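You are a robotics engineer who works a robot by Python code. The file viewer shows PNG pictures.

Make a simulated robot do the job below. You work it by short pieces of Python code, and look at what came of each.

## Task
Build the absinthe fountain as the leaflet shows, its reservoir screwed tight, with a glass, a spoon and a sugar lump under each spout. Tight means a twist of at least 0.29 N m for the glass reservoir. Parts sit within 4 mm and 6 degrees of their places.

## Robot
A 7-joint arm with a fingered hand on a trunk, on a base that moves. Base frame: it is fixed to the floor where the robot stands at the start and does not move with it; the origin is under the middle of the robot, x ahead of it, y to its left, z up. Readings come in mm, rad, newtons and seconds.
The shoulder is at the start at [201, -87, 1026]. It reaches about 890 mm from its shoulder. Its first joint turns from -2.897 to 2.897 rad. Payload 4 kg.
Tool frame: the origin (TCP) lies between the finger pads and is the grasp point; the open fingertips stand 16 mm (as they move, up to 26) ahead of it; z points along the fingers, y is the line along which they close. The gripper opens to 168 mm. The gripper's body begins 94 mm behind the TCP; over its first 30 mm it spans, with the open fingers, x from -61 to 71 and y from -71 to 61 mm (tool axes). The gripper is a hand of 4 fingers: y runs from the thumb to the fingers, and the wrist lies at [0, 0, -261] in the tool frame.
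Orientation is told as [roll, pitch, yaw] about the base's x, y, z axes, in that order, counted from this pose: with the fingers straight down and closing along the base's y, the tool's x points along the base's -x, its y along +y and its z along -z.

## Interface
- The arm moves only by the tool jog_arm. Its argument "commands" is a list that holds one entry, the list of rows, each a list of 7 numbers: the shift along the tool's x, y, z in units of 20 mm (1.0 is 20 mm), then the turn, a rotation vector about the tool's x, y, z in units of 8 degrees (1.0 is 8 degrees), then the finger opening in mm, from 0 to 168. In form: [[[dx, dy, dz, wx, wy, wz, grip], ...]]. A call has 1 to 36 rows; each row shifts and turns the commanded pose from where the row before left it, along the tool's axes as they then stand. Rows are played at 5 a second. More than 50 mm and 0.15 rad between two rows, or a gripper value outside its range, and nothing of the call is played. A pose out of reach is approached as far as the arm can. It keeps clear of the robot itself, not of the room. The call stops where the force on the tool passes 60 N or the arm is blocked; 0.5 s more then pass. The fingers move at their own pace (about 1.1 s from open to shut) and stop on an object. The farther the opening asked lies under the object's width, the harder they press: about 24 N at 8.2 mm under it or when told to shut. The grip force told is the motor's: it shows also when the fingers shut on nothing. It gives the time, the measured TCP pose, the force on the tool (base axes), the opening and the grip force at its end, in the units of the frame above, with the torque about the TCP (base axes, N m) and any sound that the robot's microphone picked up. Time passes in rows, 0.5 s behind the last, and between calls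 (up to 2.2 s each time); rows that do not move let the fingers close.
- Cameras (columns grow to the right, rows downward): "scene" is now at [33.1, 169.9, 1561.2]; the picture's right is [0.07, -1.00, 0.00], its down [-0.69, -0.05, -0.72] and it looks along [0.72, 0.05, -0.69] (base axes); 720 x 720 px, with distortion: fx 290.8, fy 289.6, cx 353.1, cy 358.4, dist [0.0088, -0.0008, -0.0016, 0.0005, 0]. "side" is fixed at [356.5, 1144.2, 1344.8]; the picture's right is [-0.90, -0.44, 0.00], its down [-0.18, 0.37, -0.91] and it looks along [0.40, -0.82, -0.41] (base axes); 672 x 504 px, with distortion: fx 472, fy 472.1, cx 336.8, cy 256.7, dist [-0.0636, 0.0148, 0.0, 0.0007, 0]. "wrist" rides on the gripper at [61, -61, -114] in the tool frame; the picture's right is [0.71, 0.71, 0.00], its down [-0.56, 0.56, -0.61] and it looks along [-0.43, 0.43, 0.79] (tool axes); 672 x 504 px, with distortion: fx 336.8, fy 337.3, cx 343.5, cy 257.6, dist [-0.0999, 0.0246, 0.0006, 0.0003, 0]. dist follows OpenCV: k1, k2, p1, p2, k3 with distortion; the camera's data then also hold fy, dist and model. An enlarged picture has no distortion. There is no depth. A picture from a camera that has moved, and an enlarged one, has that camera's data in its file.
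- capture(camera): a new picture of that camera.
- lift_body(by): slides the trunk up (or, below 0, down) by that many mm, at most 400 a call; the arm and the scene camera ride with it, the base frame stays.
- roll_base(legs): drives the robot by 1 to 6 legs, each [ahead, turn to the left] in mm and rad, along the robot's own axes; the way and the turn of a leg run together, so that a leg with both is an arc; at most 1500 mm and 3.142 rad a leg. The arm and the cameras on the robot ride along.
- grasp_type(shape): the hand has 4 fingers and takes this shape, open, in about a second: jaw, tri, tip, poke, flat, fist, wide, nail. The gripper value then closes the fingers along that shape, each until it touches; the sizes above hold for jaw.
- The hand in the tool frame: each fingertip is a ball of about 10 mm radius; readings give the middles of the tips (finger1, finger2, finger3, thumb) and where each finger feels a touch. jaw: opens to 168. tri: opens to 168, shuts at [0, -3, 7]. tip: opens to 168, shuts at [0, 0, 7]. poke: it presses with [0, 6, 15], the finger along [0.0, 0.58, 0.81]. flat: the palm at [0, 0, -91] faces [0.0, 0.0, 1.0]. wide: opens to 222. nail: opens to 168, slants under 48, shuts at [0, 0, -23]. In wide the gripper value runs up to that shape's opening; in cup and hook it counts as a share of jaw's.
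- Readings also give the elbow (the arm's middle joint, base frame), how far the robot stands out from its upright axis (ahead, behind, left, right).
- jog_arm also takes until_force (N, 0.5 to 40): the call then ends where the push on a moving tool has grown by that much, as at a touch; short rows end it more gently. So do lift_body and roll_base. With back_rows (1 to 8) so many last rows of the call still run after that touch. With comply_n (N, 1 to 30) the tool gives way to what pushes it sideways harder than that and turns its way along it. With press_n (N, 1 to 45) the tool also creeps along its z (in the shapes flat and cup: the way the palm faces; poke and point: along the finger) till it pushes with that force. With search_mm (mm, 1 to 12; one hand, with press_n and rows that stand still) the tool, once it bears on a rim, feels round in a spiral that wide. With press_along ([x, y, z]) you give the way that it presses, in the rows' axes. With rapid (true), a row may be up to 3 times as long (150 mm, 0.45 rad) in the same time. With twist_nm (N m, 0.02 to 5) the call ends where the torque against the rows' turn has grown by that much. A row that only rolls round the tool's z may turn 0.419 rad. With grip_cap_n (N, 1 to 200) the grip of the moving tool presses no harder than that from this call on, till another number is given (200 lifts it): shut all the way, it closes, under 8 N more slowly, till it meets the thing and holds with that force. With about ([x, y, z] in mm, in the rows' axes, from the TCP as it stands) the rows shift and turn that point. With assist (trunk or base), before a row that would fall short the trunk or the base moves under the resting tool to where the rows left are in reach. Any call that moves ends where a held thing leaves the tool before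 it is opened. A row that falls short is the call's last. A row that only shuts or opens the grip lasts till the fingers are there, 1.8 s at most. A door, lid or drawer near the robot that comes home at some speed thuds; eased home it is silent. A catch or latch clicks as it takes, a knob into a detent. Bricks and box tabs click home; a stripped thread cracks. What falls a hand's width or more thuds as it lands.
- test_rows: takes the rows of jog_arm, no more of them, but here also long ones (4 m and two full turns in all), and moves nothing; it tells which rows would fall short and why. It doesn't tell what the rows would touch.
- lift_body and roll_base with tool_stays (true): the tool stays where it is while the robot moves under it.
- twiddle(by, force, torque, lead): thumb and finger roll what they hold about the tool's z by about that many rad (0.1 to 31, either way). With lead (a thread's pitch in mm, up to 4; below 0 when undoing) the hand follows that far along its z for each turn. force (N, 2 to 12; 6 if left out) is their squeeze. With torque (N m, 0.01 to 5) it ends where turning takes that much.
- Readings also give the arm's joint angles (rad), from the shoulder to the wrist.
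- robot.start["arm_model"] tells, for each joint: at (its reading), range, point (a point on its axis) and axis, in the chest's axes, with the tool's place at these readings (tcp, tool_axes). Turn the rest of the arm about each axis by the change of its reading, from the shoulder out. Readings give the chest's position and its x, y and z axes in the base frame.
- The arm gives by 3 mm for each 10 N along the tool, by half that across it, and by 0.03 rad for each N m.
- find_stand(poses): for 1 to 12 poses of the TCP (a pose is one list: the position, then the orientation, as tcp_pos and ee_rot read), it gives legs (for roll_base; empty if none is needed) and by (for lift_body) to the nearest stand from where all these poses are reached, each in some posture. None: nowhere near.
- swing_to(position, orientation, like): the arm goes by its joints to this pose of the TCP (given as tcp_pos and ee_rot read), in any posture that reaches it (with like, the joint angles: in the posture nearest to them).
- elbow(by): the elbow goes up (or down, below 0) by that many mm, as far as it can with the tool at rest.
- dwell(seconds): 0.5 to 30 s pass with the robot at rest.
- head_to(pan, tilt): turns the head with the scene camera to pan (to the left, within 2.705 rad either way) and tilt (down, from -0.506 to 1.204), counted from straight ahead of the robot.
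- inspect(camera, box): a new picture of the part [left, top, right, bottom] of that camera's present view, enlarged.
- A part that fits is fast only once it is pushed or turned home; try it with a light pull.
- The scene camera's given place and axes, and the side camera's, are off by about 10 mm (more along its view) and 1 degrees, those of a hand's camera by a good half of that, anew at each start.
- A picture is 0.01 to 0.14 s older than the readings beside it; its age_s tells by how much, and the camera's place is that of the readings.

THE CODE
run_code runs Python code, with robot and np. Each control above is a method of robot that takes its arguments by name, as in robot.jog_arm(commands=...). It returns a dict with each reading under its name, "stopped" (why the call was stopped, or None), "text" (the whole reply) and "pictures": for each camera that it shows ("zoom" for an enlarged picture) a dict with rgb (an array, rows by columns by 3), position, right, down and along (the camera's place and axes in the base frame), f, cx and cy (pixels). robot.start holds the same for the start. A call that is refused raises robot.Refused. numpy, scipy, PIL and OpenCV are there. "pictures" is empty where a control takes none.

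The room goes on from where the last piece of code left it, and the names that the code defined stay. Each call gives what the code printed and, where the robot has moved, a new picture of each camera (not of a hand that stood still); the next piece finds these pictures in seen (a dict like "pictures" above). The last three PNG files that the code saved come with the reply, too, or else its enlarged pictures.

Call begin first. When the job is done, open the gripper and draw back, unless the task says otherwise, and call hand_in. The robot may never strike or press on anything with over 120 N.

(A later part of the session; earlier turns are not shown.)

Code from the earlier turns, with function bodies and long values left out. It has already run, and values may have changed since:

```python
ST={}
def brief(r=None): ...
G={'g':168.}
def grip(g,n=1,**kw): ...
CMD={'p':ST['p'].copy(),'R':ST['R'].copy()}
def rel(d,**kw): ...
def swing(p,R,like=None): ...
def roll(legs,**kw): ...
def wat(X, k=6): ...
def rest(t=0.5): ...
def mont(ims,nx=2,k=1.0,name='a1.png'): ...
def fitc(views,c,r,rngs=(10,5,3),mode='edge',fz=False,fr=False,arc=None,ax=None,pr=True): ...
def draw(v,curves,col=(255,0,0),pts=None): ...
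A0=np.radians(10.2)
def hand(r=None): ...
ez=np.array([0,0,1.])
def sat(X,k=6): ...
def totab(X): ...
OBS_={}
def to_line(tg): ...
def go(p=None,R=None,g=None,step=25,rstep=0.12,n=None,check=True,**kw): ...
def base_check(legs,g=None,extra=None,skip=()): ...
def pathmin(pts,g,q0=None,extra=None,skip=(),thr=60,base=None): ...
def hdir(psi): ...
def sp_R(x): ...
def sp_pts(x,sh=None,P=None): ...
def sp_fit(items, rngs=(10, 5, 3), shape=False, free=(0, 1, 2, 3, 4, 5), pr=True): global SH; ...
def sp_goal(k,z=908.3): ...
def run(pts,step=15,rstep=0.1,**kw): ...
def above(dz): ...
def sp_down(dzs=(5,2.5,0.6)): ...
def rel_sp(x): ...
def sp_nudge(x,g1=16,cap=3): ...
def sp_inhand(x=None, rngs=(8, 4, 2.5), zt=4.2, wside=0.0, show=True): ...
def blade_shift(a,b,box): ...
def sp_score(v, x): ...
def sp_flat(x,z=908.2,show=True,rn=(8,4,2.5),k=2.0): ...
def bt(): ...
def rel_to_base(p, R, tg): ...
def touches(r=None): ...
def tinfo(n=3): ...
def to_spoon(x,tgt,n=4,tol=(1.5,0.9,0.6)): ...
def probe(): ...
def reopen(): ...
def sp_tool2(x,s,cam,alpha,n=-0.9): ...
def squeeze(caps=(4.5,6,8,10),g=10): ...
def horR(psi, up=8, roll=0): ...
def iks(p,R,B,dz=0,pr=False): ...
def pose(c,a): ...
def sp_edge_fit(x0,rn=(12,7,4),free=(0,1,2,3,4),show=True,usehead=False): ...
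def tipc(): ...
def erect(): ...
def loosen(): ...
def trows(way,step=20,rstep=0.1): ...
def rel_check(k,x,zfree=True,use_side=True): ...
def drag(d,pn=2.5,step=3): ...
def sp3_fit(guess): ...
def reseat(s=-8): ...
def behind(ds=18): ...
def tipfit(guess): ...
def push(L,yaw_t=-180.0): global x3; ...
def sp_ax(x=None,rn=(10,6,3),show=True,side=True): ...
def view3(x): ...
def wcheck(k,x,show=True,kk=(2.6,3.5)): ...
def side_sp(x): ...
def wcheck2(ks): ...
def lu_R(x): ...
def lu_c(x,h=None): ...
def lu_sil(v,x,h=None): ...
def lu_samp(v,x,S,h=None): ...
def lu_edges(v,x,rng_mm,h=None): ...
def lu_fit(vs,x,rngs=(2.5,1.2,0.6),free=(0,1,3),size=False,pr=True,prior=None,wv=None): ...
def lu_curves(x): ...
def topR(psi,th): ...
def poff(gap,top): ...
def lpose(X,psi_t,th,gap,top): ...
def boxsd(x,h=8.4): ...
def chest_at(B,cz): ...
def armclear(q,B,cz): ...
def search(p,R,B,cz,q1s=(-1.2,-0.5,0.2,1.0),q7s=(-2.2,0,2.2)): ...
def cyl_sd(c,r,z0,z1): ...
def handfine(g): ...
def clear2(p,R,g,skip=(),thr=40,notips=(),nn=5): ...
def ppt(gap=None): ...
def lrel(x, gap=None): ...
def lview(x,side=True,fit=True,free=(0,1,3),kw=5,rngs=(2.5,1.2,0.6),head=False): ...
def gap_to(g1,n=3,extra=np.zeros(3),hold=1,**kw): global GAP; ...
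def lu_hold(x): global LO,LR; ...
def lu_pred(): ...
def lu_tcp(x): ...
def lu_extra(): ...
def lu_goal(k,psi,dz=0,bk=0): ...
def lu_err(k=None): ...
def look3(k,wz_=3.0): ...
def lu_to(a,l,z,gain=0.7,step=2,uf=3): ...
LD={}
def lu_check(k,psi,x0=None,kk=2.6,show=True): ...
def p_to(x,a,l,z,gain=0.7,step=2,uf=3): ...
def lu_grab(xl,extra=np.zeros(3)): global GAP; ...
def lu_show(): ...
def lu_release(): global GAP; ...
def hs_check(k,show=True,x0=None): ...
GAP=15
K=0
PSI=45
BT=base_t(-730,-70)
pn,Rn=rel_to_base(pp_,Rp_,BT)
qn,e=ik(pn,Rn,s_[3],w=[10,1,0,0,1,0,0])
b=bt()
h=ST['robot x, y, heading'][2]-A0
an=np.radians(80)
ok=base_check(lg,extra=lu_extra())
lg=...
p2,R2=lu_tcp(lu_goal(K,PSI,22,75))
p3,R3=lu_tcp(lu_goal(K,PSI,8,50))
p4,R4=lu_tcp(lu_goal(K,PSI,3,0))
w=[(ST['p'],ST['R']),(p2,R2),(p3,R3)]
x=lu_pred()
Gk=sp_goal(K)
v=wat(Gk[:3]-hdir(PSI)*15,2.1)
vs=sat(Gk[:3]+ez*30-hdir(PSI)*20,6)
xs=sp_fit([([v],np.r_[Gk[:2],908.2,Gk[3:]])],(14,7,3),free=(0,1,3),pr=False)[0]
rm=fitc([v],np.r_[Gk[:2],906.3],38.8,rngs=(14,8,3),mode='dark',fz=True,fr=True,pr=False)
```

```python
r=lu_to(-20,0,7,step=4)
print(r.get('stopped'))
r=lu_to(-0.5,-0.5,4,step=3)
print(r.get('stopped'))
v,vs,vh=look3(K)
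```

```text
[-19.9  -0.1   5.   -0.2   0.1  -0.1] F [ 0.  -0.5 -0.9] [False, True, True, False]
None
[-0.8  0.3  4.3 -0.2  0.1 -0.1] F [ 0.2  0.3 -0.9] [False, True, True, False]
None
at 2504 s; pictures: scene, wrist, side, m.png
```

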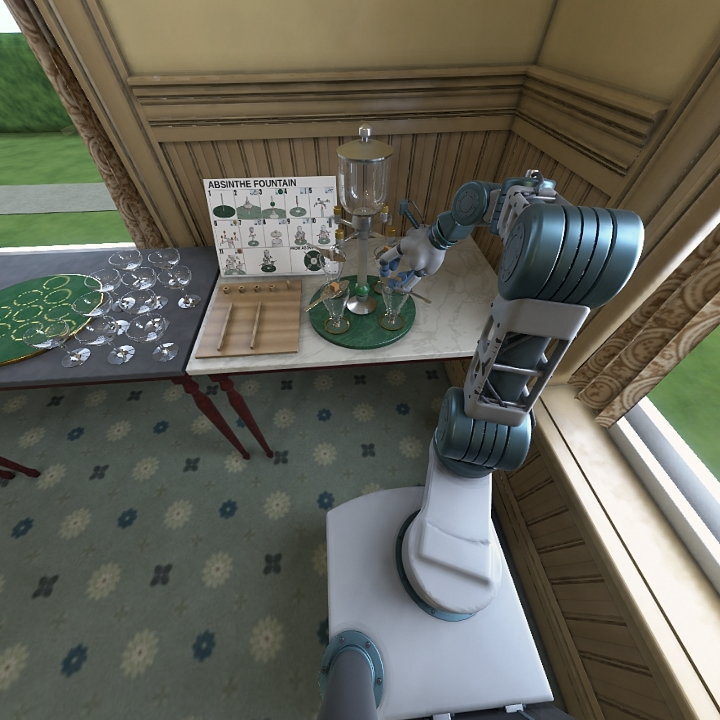

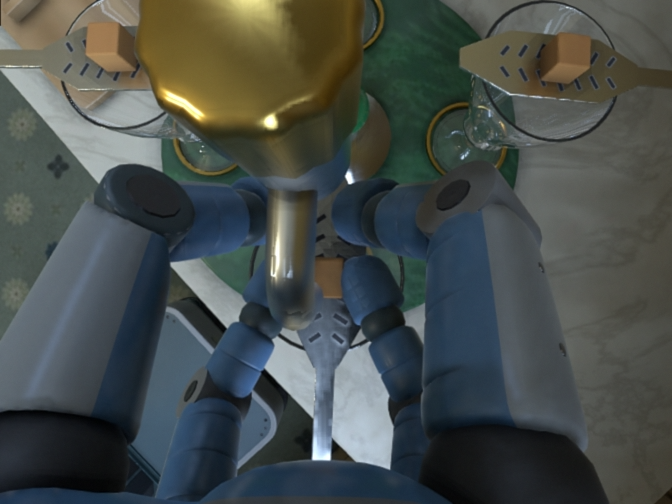

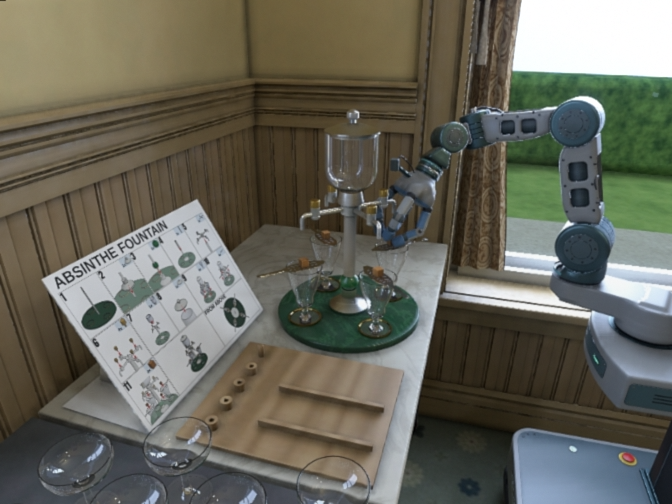

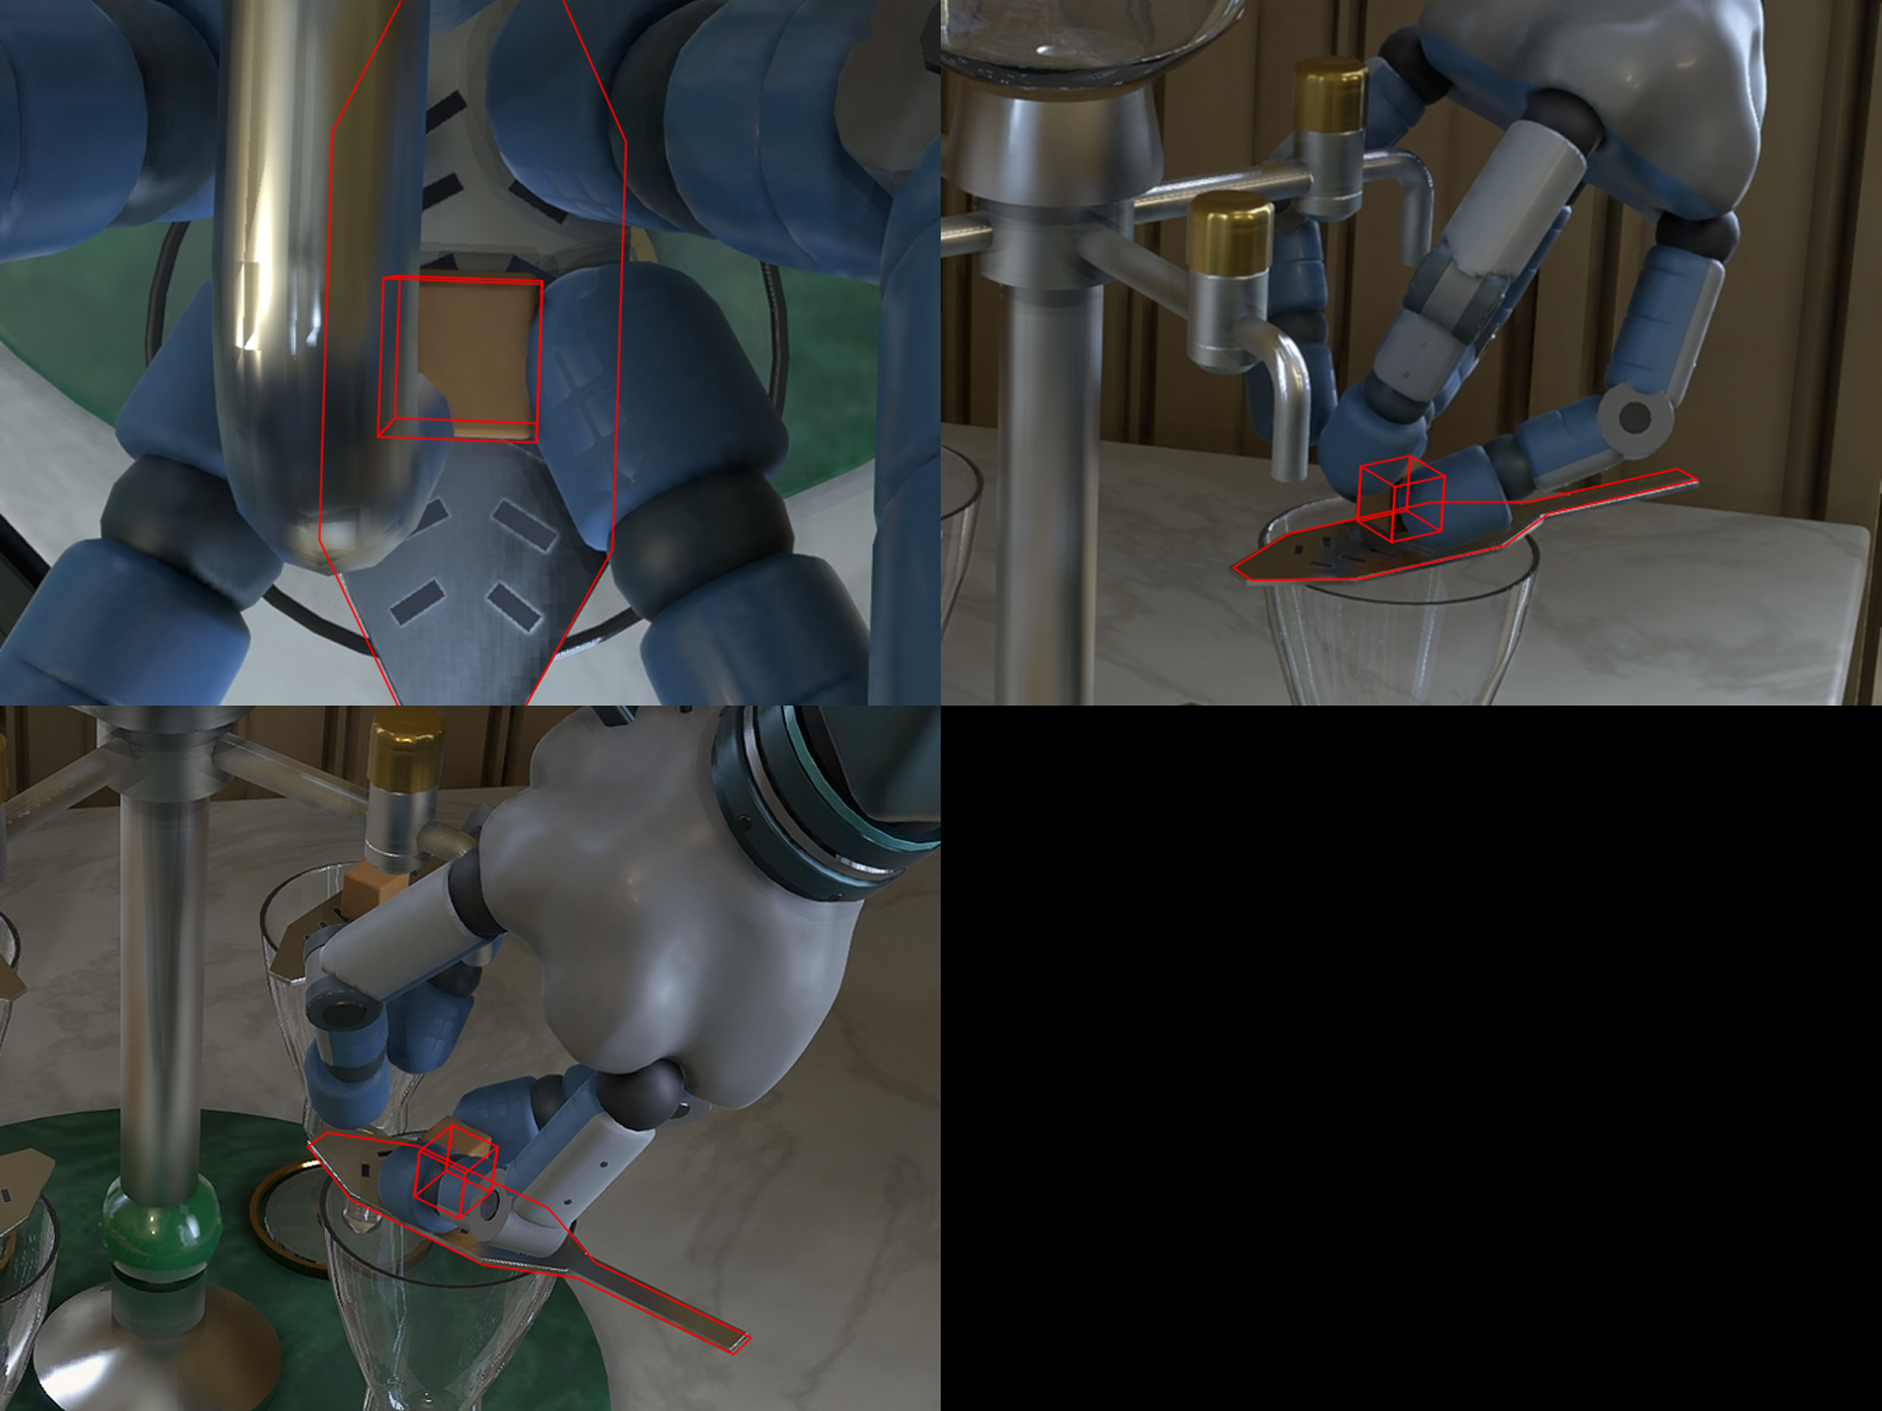

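```python
r=lu_to(-0.5,-0.3,1.8,step=1,gain=0.8)
r=lu_to(-0.5,-0.3,0.5,step=1)
print(ppt())
v,vs,vh=look3(K)
```

```text
[-1.  -1.3  2.7 -0.2  0.1 -0.1] F [-0.2 -0.1 -0.1] [False, True, True, False]
[ 0.2 -1.1  0.9 -0.2  0.1 -0.1] F [0.  0.3 0. ] [False, True, True, False]
[697.01 155.17 922.04]
at 2510 s; pictures: scene, wrist, side, m.png
```

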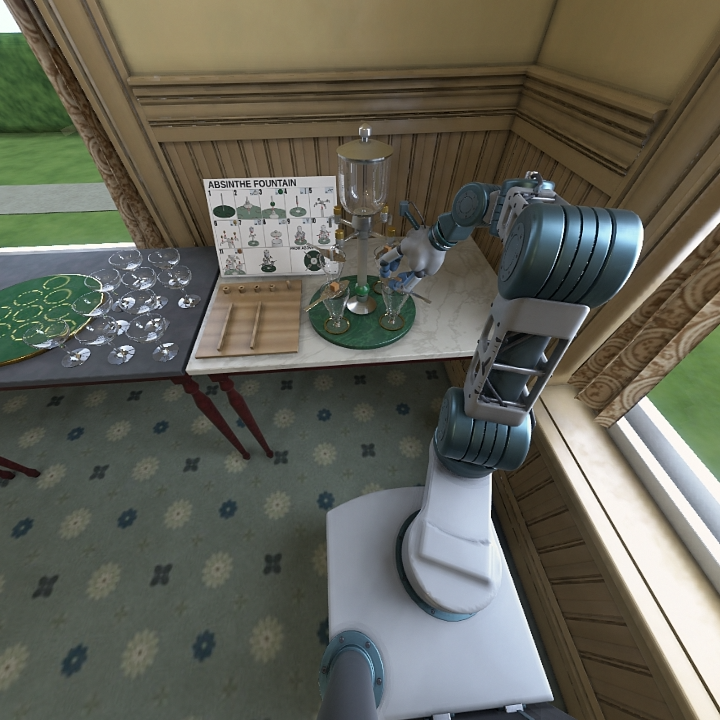

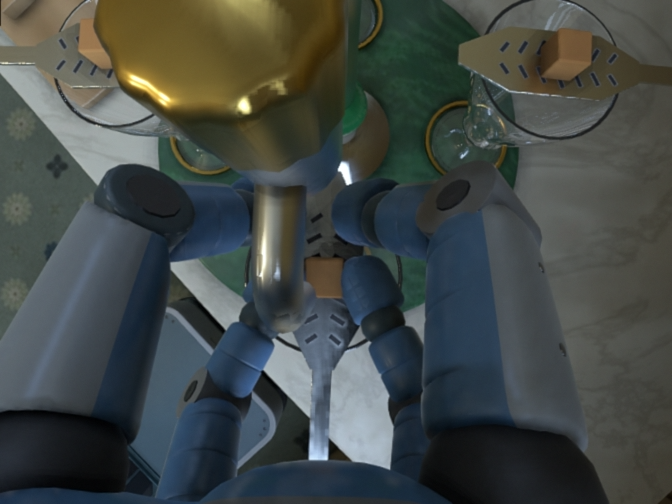

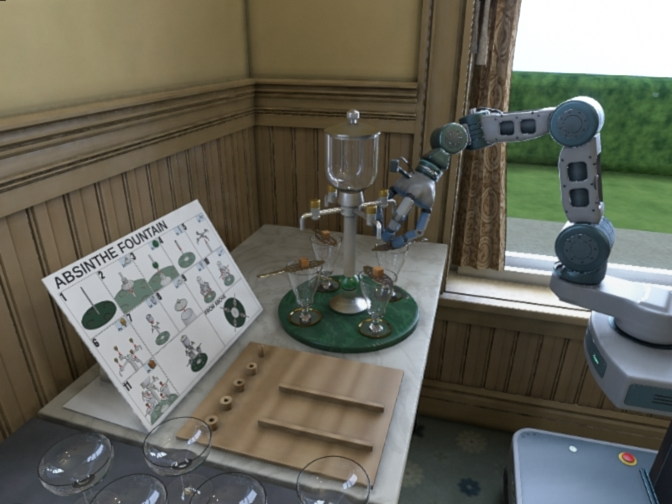

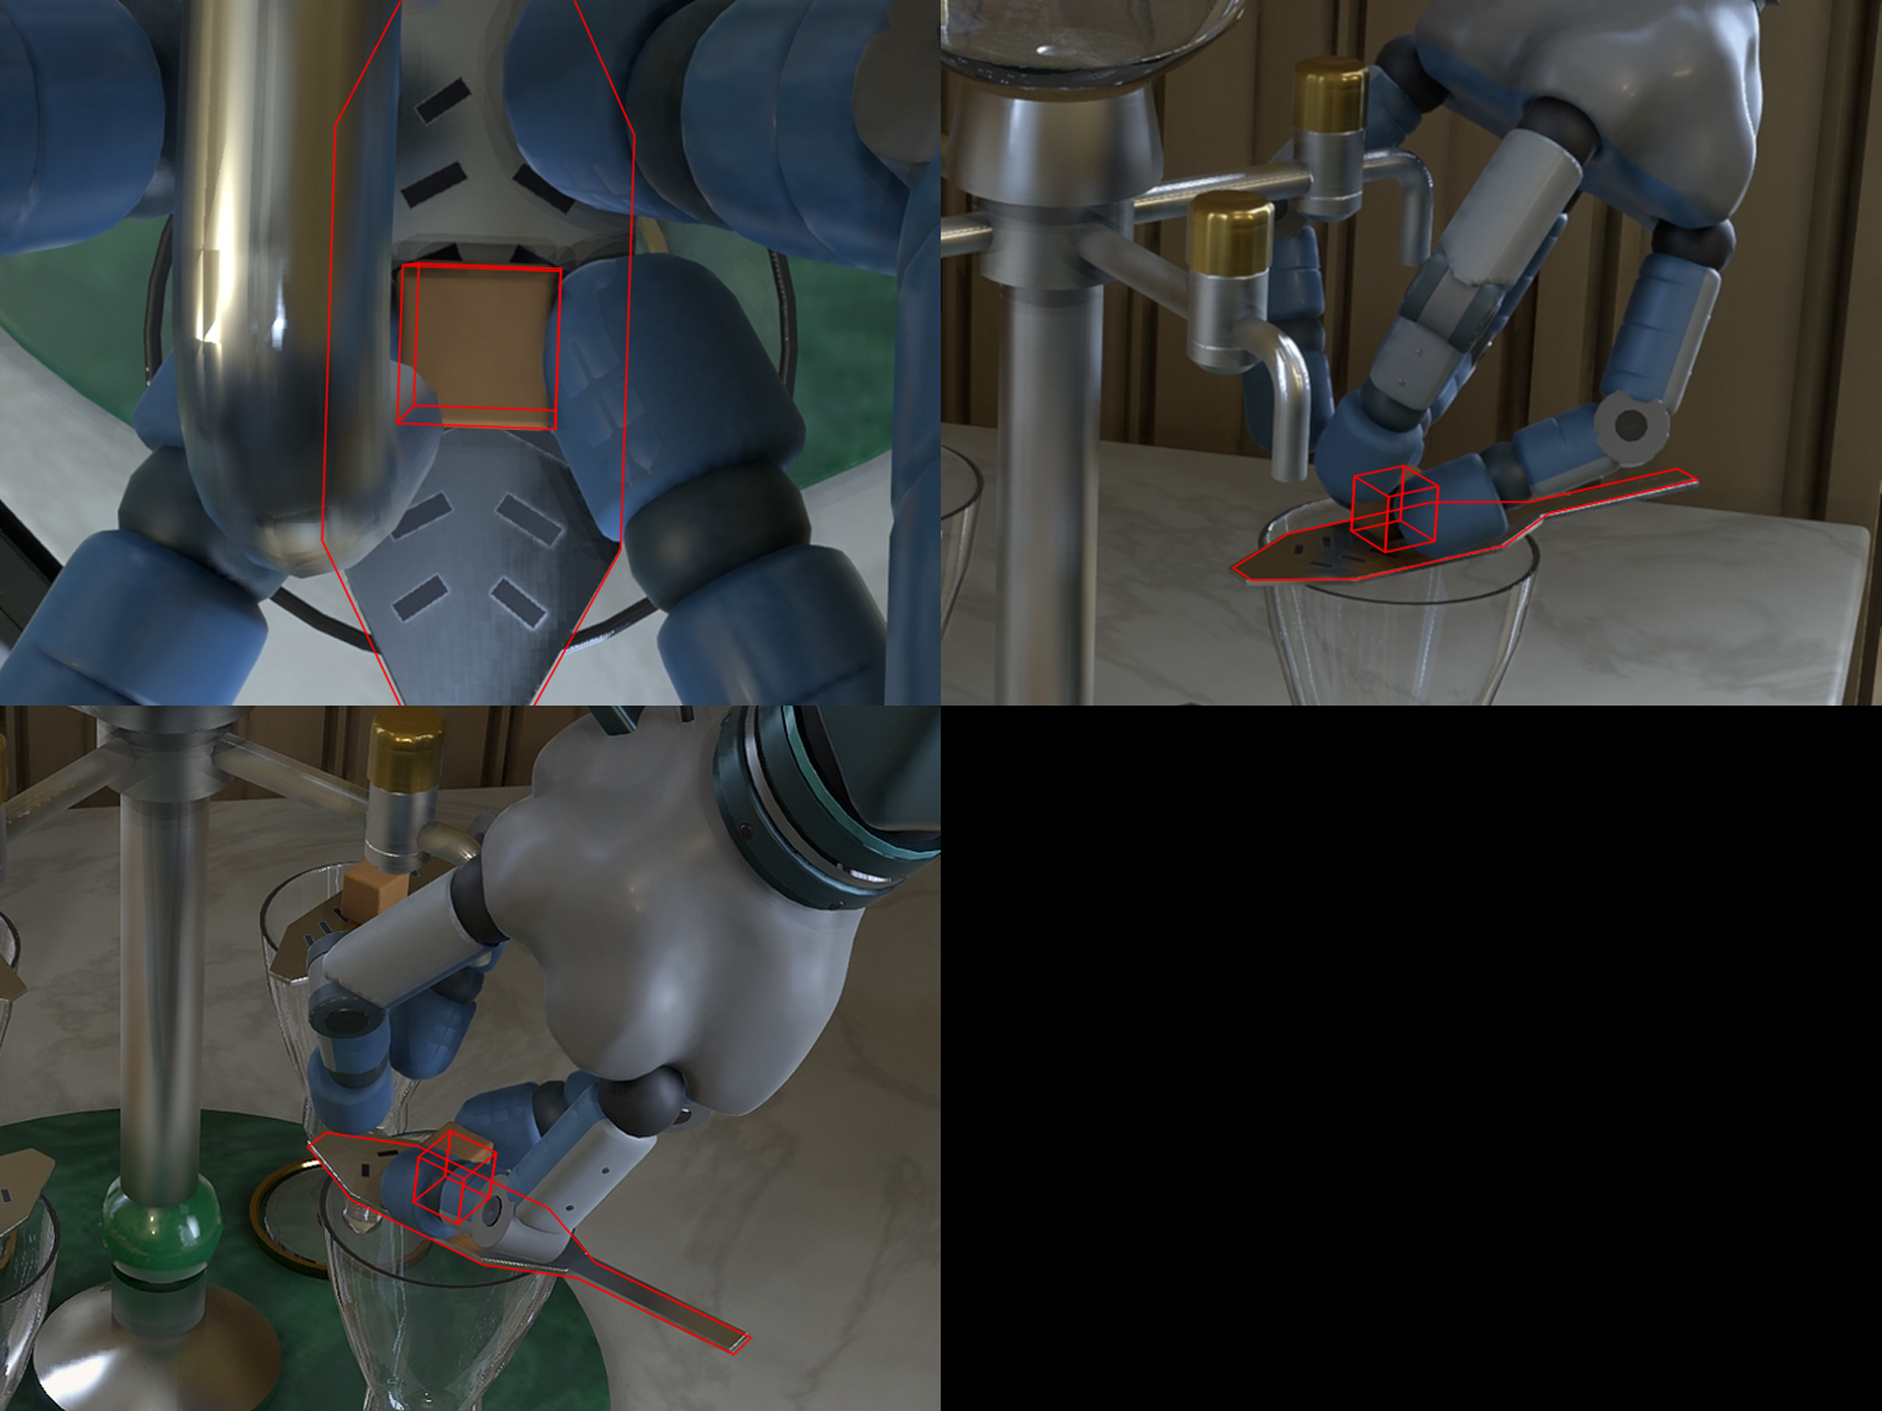

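```python
r=lu_to(-0.3,-0.6,-0.3,step=1,gain=0.8)
print(ppt())
v,vs,vh=look3(K,4.5)
```

```text
[-0.6 -0.8 -0.1 -0.2  0.1 -0.1] F [ 0.1  0.7 -0.3] [False, True, True, False]
[696.31 154.67 921.04]
at 2514 s; pictures: scene, wrist, side, m.png
```

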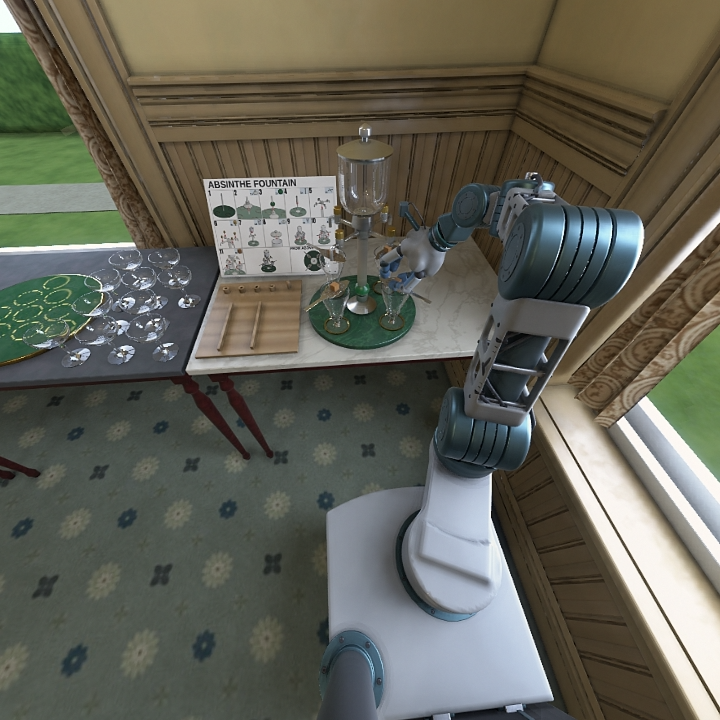

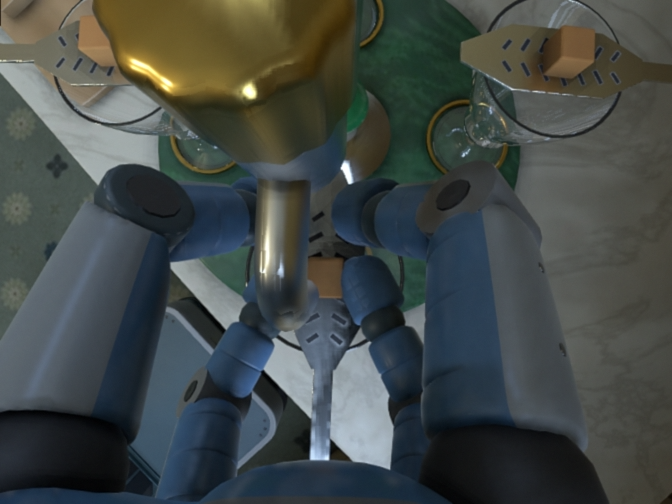

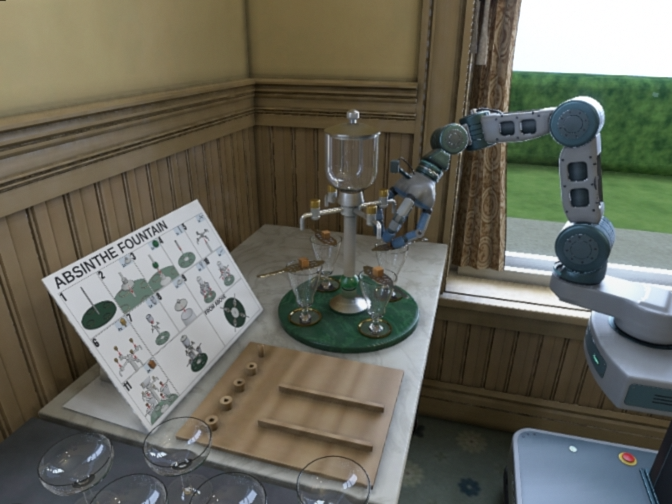

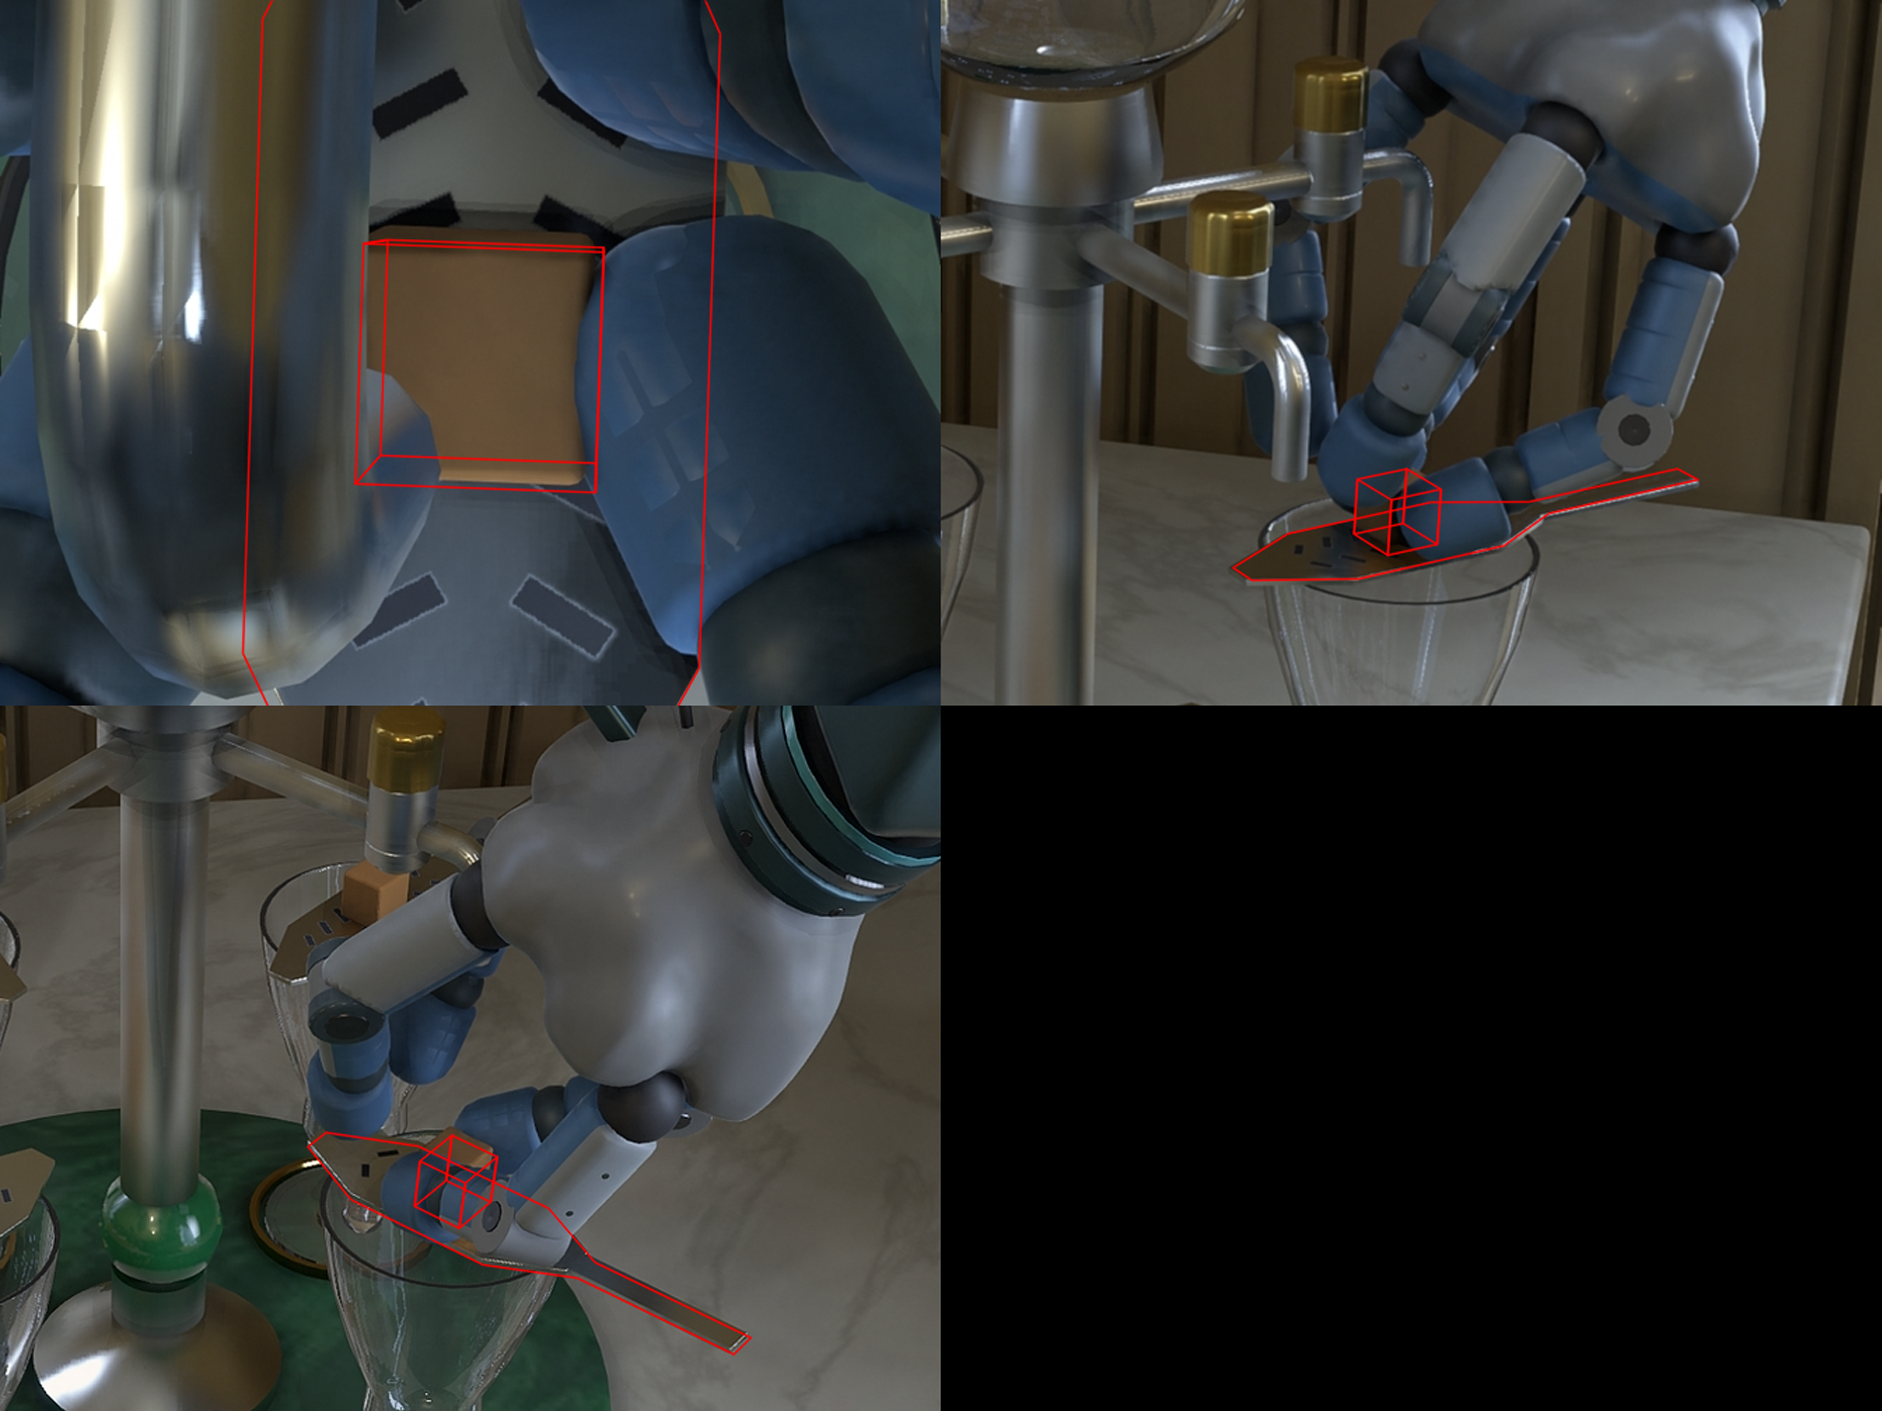

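```python
grip(G['g'],3,grip_cap_n=1.5)
try:
    xr=lu_release()
except Exception as ex:
    print('fit failed',ex); xr=lu_goal(K,PSI); v=wat(xr[:3],4); mont([draw(v,lu_curves(xr)+[sp_pts(sp_goal(K))])],1,1.4,'m.png')
print(GAP,G,[t is not None for t in touches()])
```

```text
w 33.3 gf 0.2 tips [[26.1, -0.2, 5.9], [0.0, 26.7, 7.2], [-26.3, -0.1, 7.6], [0.4, -24.7, 6.3]] touch []
w 36.8 gf 0.1 tips [[28.5, 0.0, 6.8], [0.4, 29.3, 7.1], [-28.1, -0.5, 6.8], [-0.4, -28.0, 7.4]] touch []
921.7329938642839 [0.0, 0.4, 0.3]
lump tab [-81.06 -82.83 916.55] ang [44.2  0.   0. ] h 8.45 n [28] med 0.65
rest -0.8885272141337622 -1.2565683824580303 -0.7902919523566254 pinch-lump [1.86 1.96 5.18 1.64]
21 {'g': np.float64(37.485699782449174)} [False, False, False, False]
at 2519 s; pictures: scene, wrist, side, m.png
```

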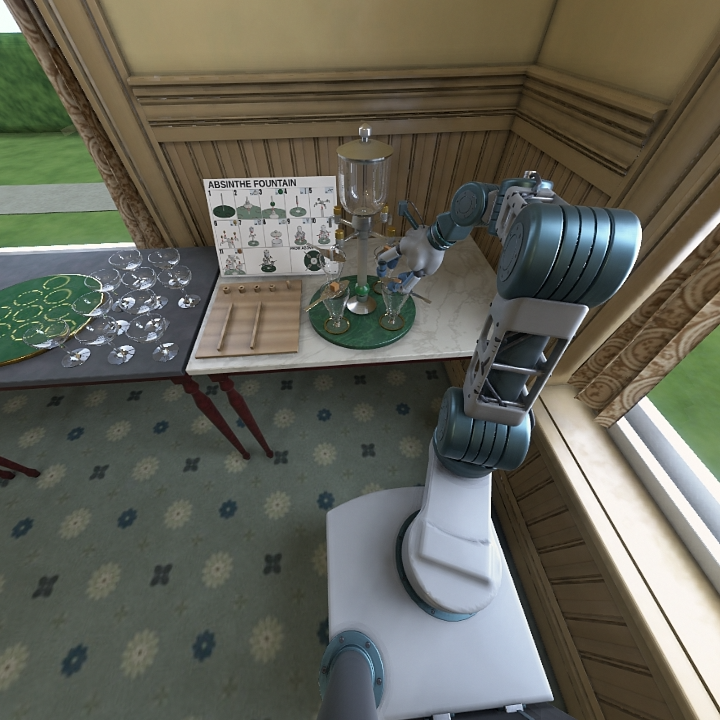

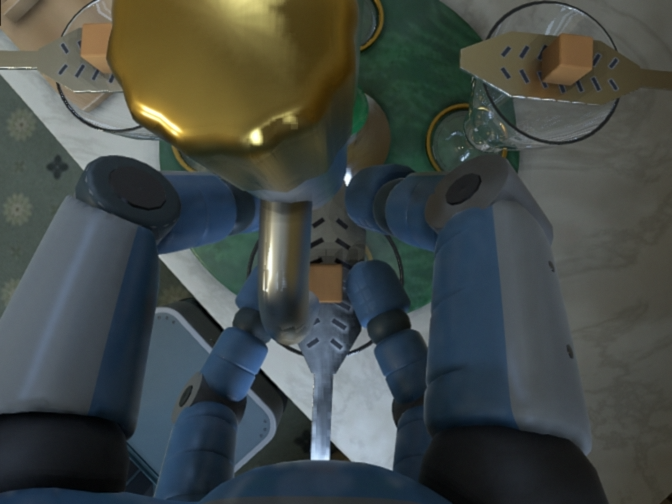

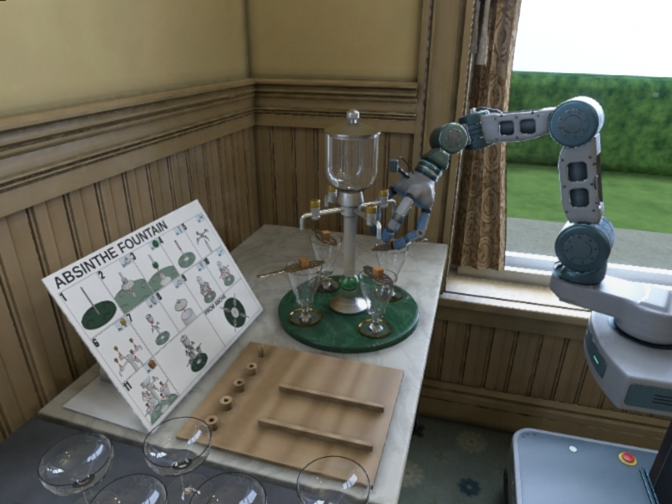

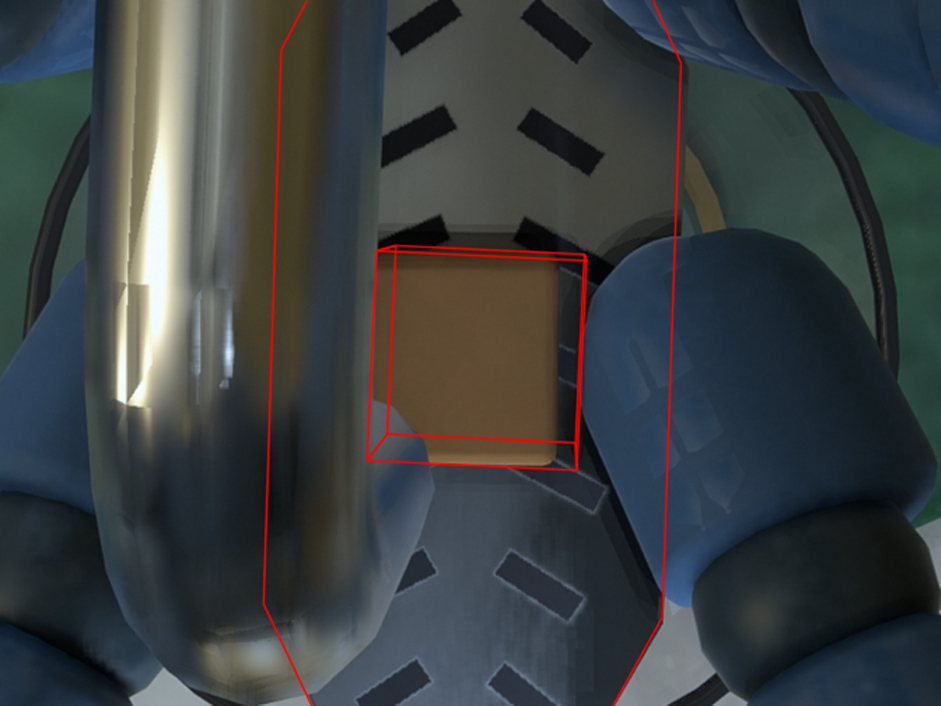

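```python
xr=xr.copy(); xr[:3]+=hdir(PSI+90)*2.2
print(lrel(xr))
r=rel(ez*2.5)
r=rel(-hdir(PSI)*16+ez*4,step=2.5,check=False,until_force=3); print(r.get('stopped'),ST['force'],[t is not None for t in touches()])
r=rel(-hdir(PSI)*28+ez*14); print(r.get('stopped'),ST['force'])
gap_to(50,3)
LD[0]=lu_check(0,PSI,xr,kk=2.2)
```

```text
[ 1.83 -0.24  5.18  1.64]
None [-0.5, -0.1, 0.7] [False, False, False, False]
None [0.4, 0.7, -0.3]
0 spoon [0.1 0.3] yaw -0.6 rim [ 1.3 -0.4] lump [ 1.  -0.7] yaw 1.2
at 2524 s; pictures: scene, wrist, side, m.png
```

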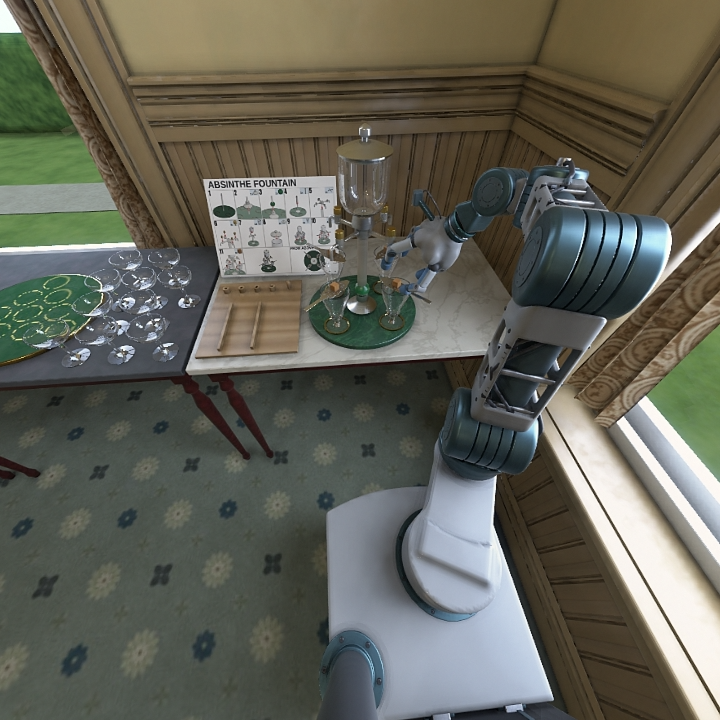

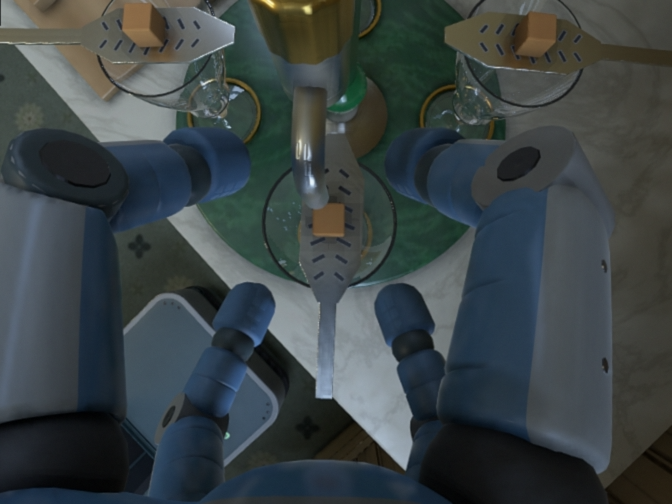

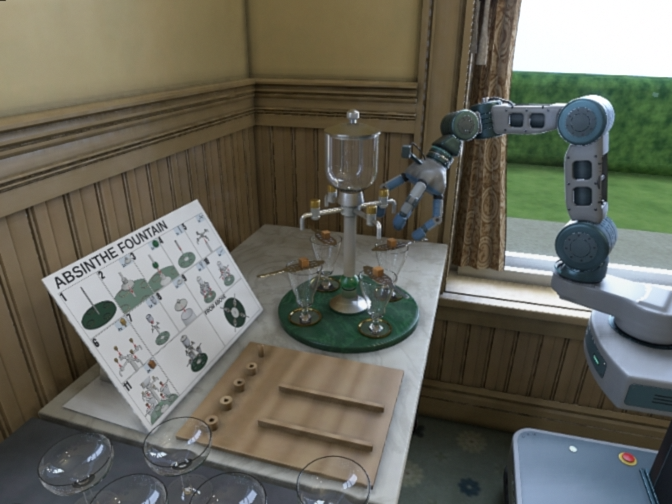

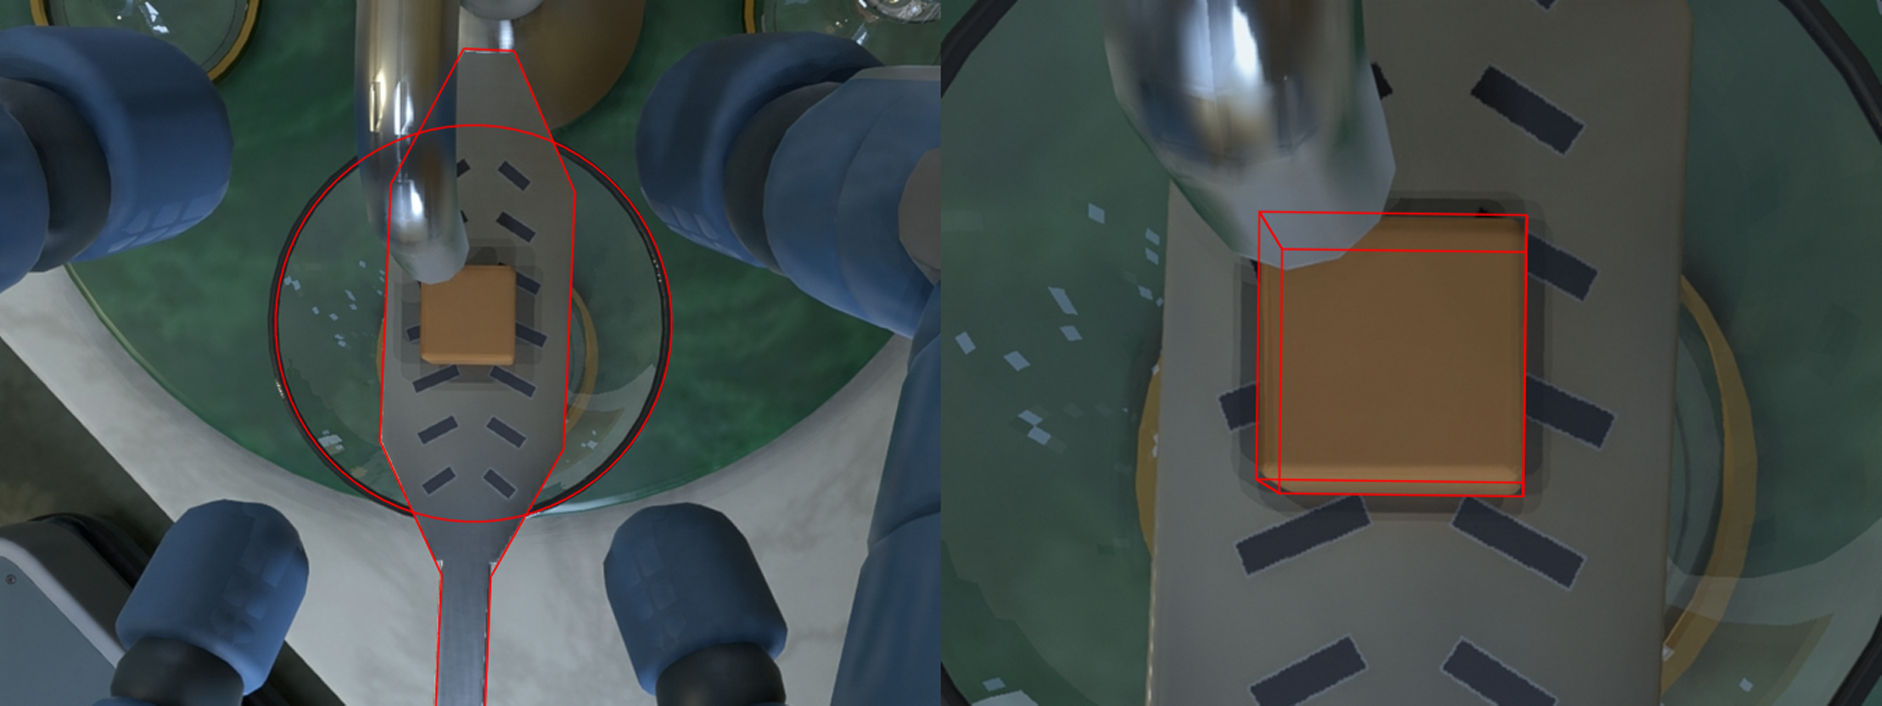

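```python
print(OBS_)
print(totab(ST['p']), ST.keys())
```

```text
{'table': <function sd_tbox.<locals>.f at 0x7f2af1de6700>, 'plate': <function sd_rev.<locals>.f at 0x7f2af1de49a0>, 'wallB': <function sd_tbox.<locals>.f at 0x7f2af1de6200>, 'wallR': <function sd_tbox.<locals>.f at 0x7f2af1de6160>, 'rod': <function sd_rev.<locals>.f at 0x7f2af1e49260>, 'leaflet': <function sd_tbox.<locals>.f at 0x7f2af1de5bc0>, 'tray': <function sd_tbox.<locals>.f at 0x7f2af1de9a80>, 'coupes': <function <lambda> at 0x7f2af1de5300>, 'spider': <function sd_union.<locals>.<lambda> at 0x7f2af1e49bc0>, 'peg': <function sd_rev.<locals>.f at 0x7f2af23fc220>, 'kk0': <function sd_rev.<locals>.f at 0x7f2af1e4bd80>, 'kk1': <function sd_rev.<locals>.f at 0x7f2af1e49da0>, 'kk3': <function sd_rev.<locals>.f at 0x7f2af1e49ee0>, 'kk2': <function sd_rev.<locals>.f at 0x7f2af1e48fe0>, 'res': <function sd_rev.<locals>.f at 0x7f2af1e42e80>, 'G1': <function sd_rev.<locals>.f at 0x7f2af1e414e0>, 'G2': <function sd_rev.<locals>.f at 0x7f2af1dac040>, 'G3': <function sd_rev.<locals>.f at 0x7f2af1e42ca0>, 'G0': <function sd_rev.<locals>.f at 0x7f2af1e40fe0>, 'railR': <function sd_tbox.<locals>.f at 0x7f2af1de8860>, 'railL': <function sd_tbox.<locals>.f at 0x7f2af1dea160>, 'hold0': <function cyl_sd.<locals>.f at 0x7f2af23c6700>, 'hold1': <function cyl_sd.<locals>.f at 0x7f2af1de9ee0>, 'hold2': <function cyl_sd.<locals>.f at 0x7f2af1de8040>, 'hold3': <function cyl_sd.<locals>.f at 0x7f2af1dea0c0>, 'S2': <function sp_sd.<locals>.f at 0x7f2aefb2ac00>, 'S1': <function sp_sd.<locals>.f at 0x7f2aefb2a660>, 'S0': <function sp_sd.<locals>.f at 0x7f2aefb2b560>, 'S3': <function sp_sd.<locals>.f at 0x7f2aefb282c0>, 'taps': <function sd_union.<locals>.<lambda> at 0x7f2af1deb740>, 'L2': <function boxsd.<locals>.f at 0x7f2aefb2a5c0>,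 'L3': <function boxsd.<locals>.f at 0x7f2af1daf600>, 'L1': <function boxsd.<locals>.f at 0x7f2aefbeeb60>}
[-95.58 -93.55 967.5 ] dict_keys(['stopped', 'text', 'time_s', 'tcp_pos', 'ee_rot', 'force', 'mean force', 'moment', 'grip_width', 'grip_force', 'shape', 'fingertips', 'joint angles', 'elbow', 'trunk travel left (down, up)', 'robot x, y, heading', 'stands out', 'chest position', 'chest axes', 'head pan, tilt', 'p', 'R', "joints allow a turn about the tool's z of", 'out of reach, approached as far as the arm can', 'touch', 'stopped in row 20', 'stopped in row 6', 'stopped in row 8', 'stopped in row 14', 'stopped in row 9', 'stopped in row 4', 'stopped in row 3', 'stopped in row 1', 'stopped in row 2'])
at 2524 s; pictures: none, as the robot has not moved
```

```python
p0=CMD['p'].copy(); R0=CMD['R'].copy()
p1=p0-hdir(45)*45+ez*25
p2=p1-hdir(0)*30+ez*20
print(pathmin([(p0,R0),(p1,R0),(p2,R0)],G['g'],thr=80))
print(base_check([[-300,0]]))
print(ST['elbow'],totab(ST['elbow']),ST['joint angles'])
```

```text
([(16.1, 'taps', 't0'), (18.4, 'spider', 't0'), (28.1, 'G0', 't1'), (30.6, 'S0', 't1'), (33.5, 'kk3', 'k0'), (47.6, 'res', 'cam')], np.float64(0.0), array([ 0.6 , -0.05, -0.05,  1.74, -1.21,  0.89,  2.16]))
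base ymin -338 xmin -1282 leg 285 [(1.9, 'taps', 't0'), (5.0, 'spider', 'f0'), (22.3, 'S0', 't1'), (26.8, 'G0', 't1'), (34.3, 'kk3', 'k0'), (48.2, 'res', 'cam')] end [-1022.43   -70.68] -0.0
False
[332.4, 4.4, 1213.6] [-465.27 -163.29 1213.6 ] [0.454, -0.052, 0.068, 1.78, -0.915, 0.787, 1.974]
at 2524 s; pictures: none, as the robot has not moved
```

```python
p1=p0-hdir(45)*75+ez*25
print(pathmin([(p0,R0),(p1,R0)],G['g'],thr=80))
r=go(p1); print(r.get('stopped'),ST['force'],[t is not None for t in touches()])
print(clear2(ST['p'],ST['R'],G['g'],thr=80))
print(base_check([[-250,0]]))
```

```text
([(16.1, 'taps', 't0'), (18.9, 'spider', 't0'), (28.1, 'G0', 't1'), (30.6, 'S0', 't1'), (33.5, 'kk3', 'k0'), (47.6, 'res', 'cam')], np.float64(0.0), array([ 0.61, -0.03, -0.  ,  1.76, -1.15,  0.87,  2.05]))
  err [-0.17  1.8   0.42] [-0.594, -0.722, 2.79]
None [1.2, -0.5, -0.4] [False, False, False, False]
[(35.7, 'taps', 'f2'), (36.1, 'spider', 'k2'), (50.6, 'kk3', 'k2'), (71.3, 'S0', 't1'), (74.4, 'G0', 't1')]
base ymin -338 xmin -1232 leg 285 [(35.8, 'taps', 'k2'), (36.1, 'spider', 'k2'), (50.6, 'kk3', 'k2'), (71.3, 'S0', 't1'), (74.4, 'G0', 't1')] end [-972.43  -70.68] -0.0
True
at 2525 s; pictures: scene, wrist, side
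```

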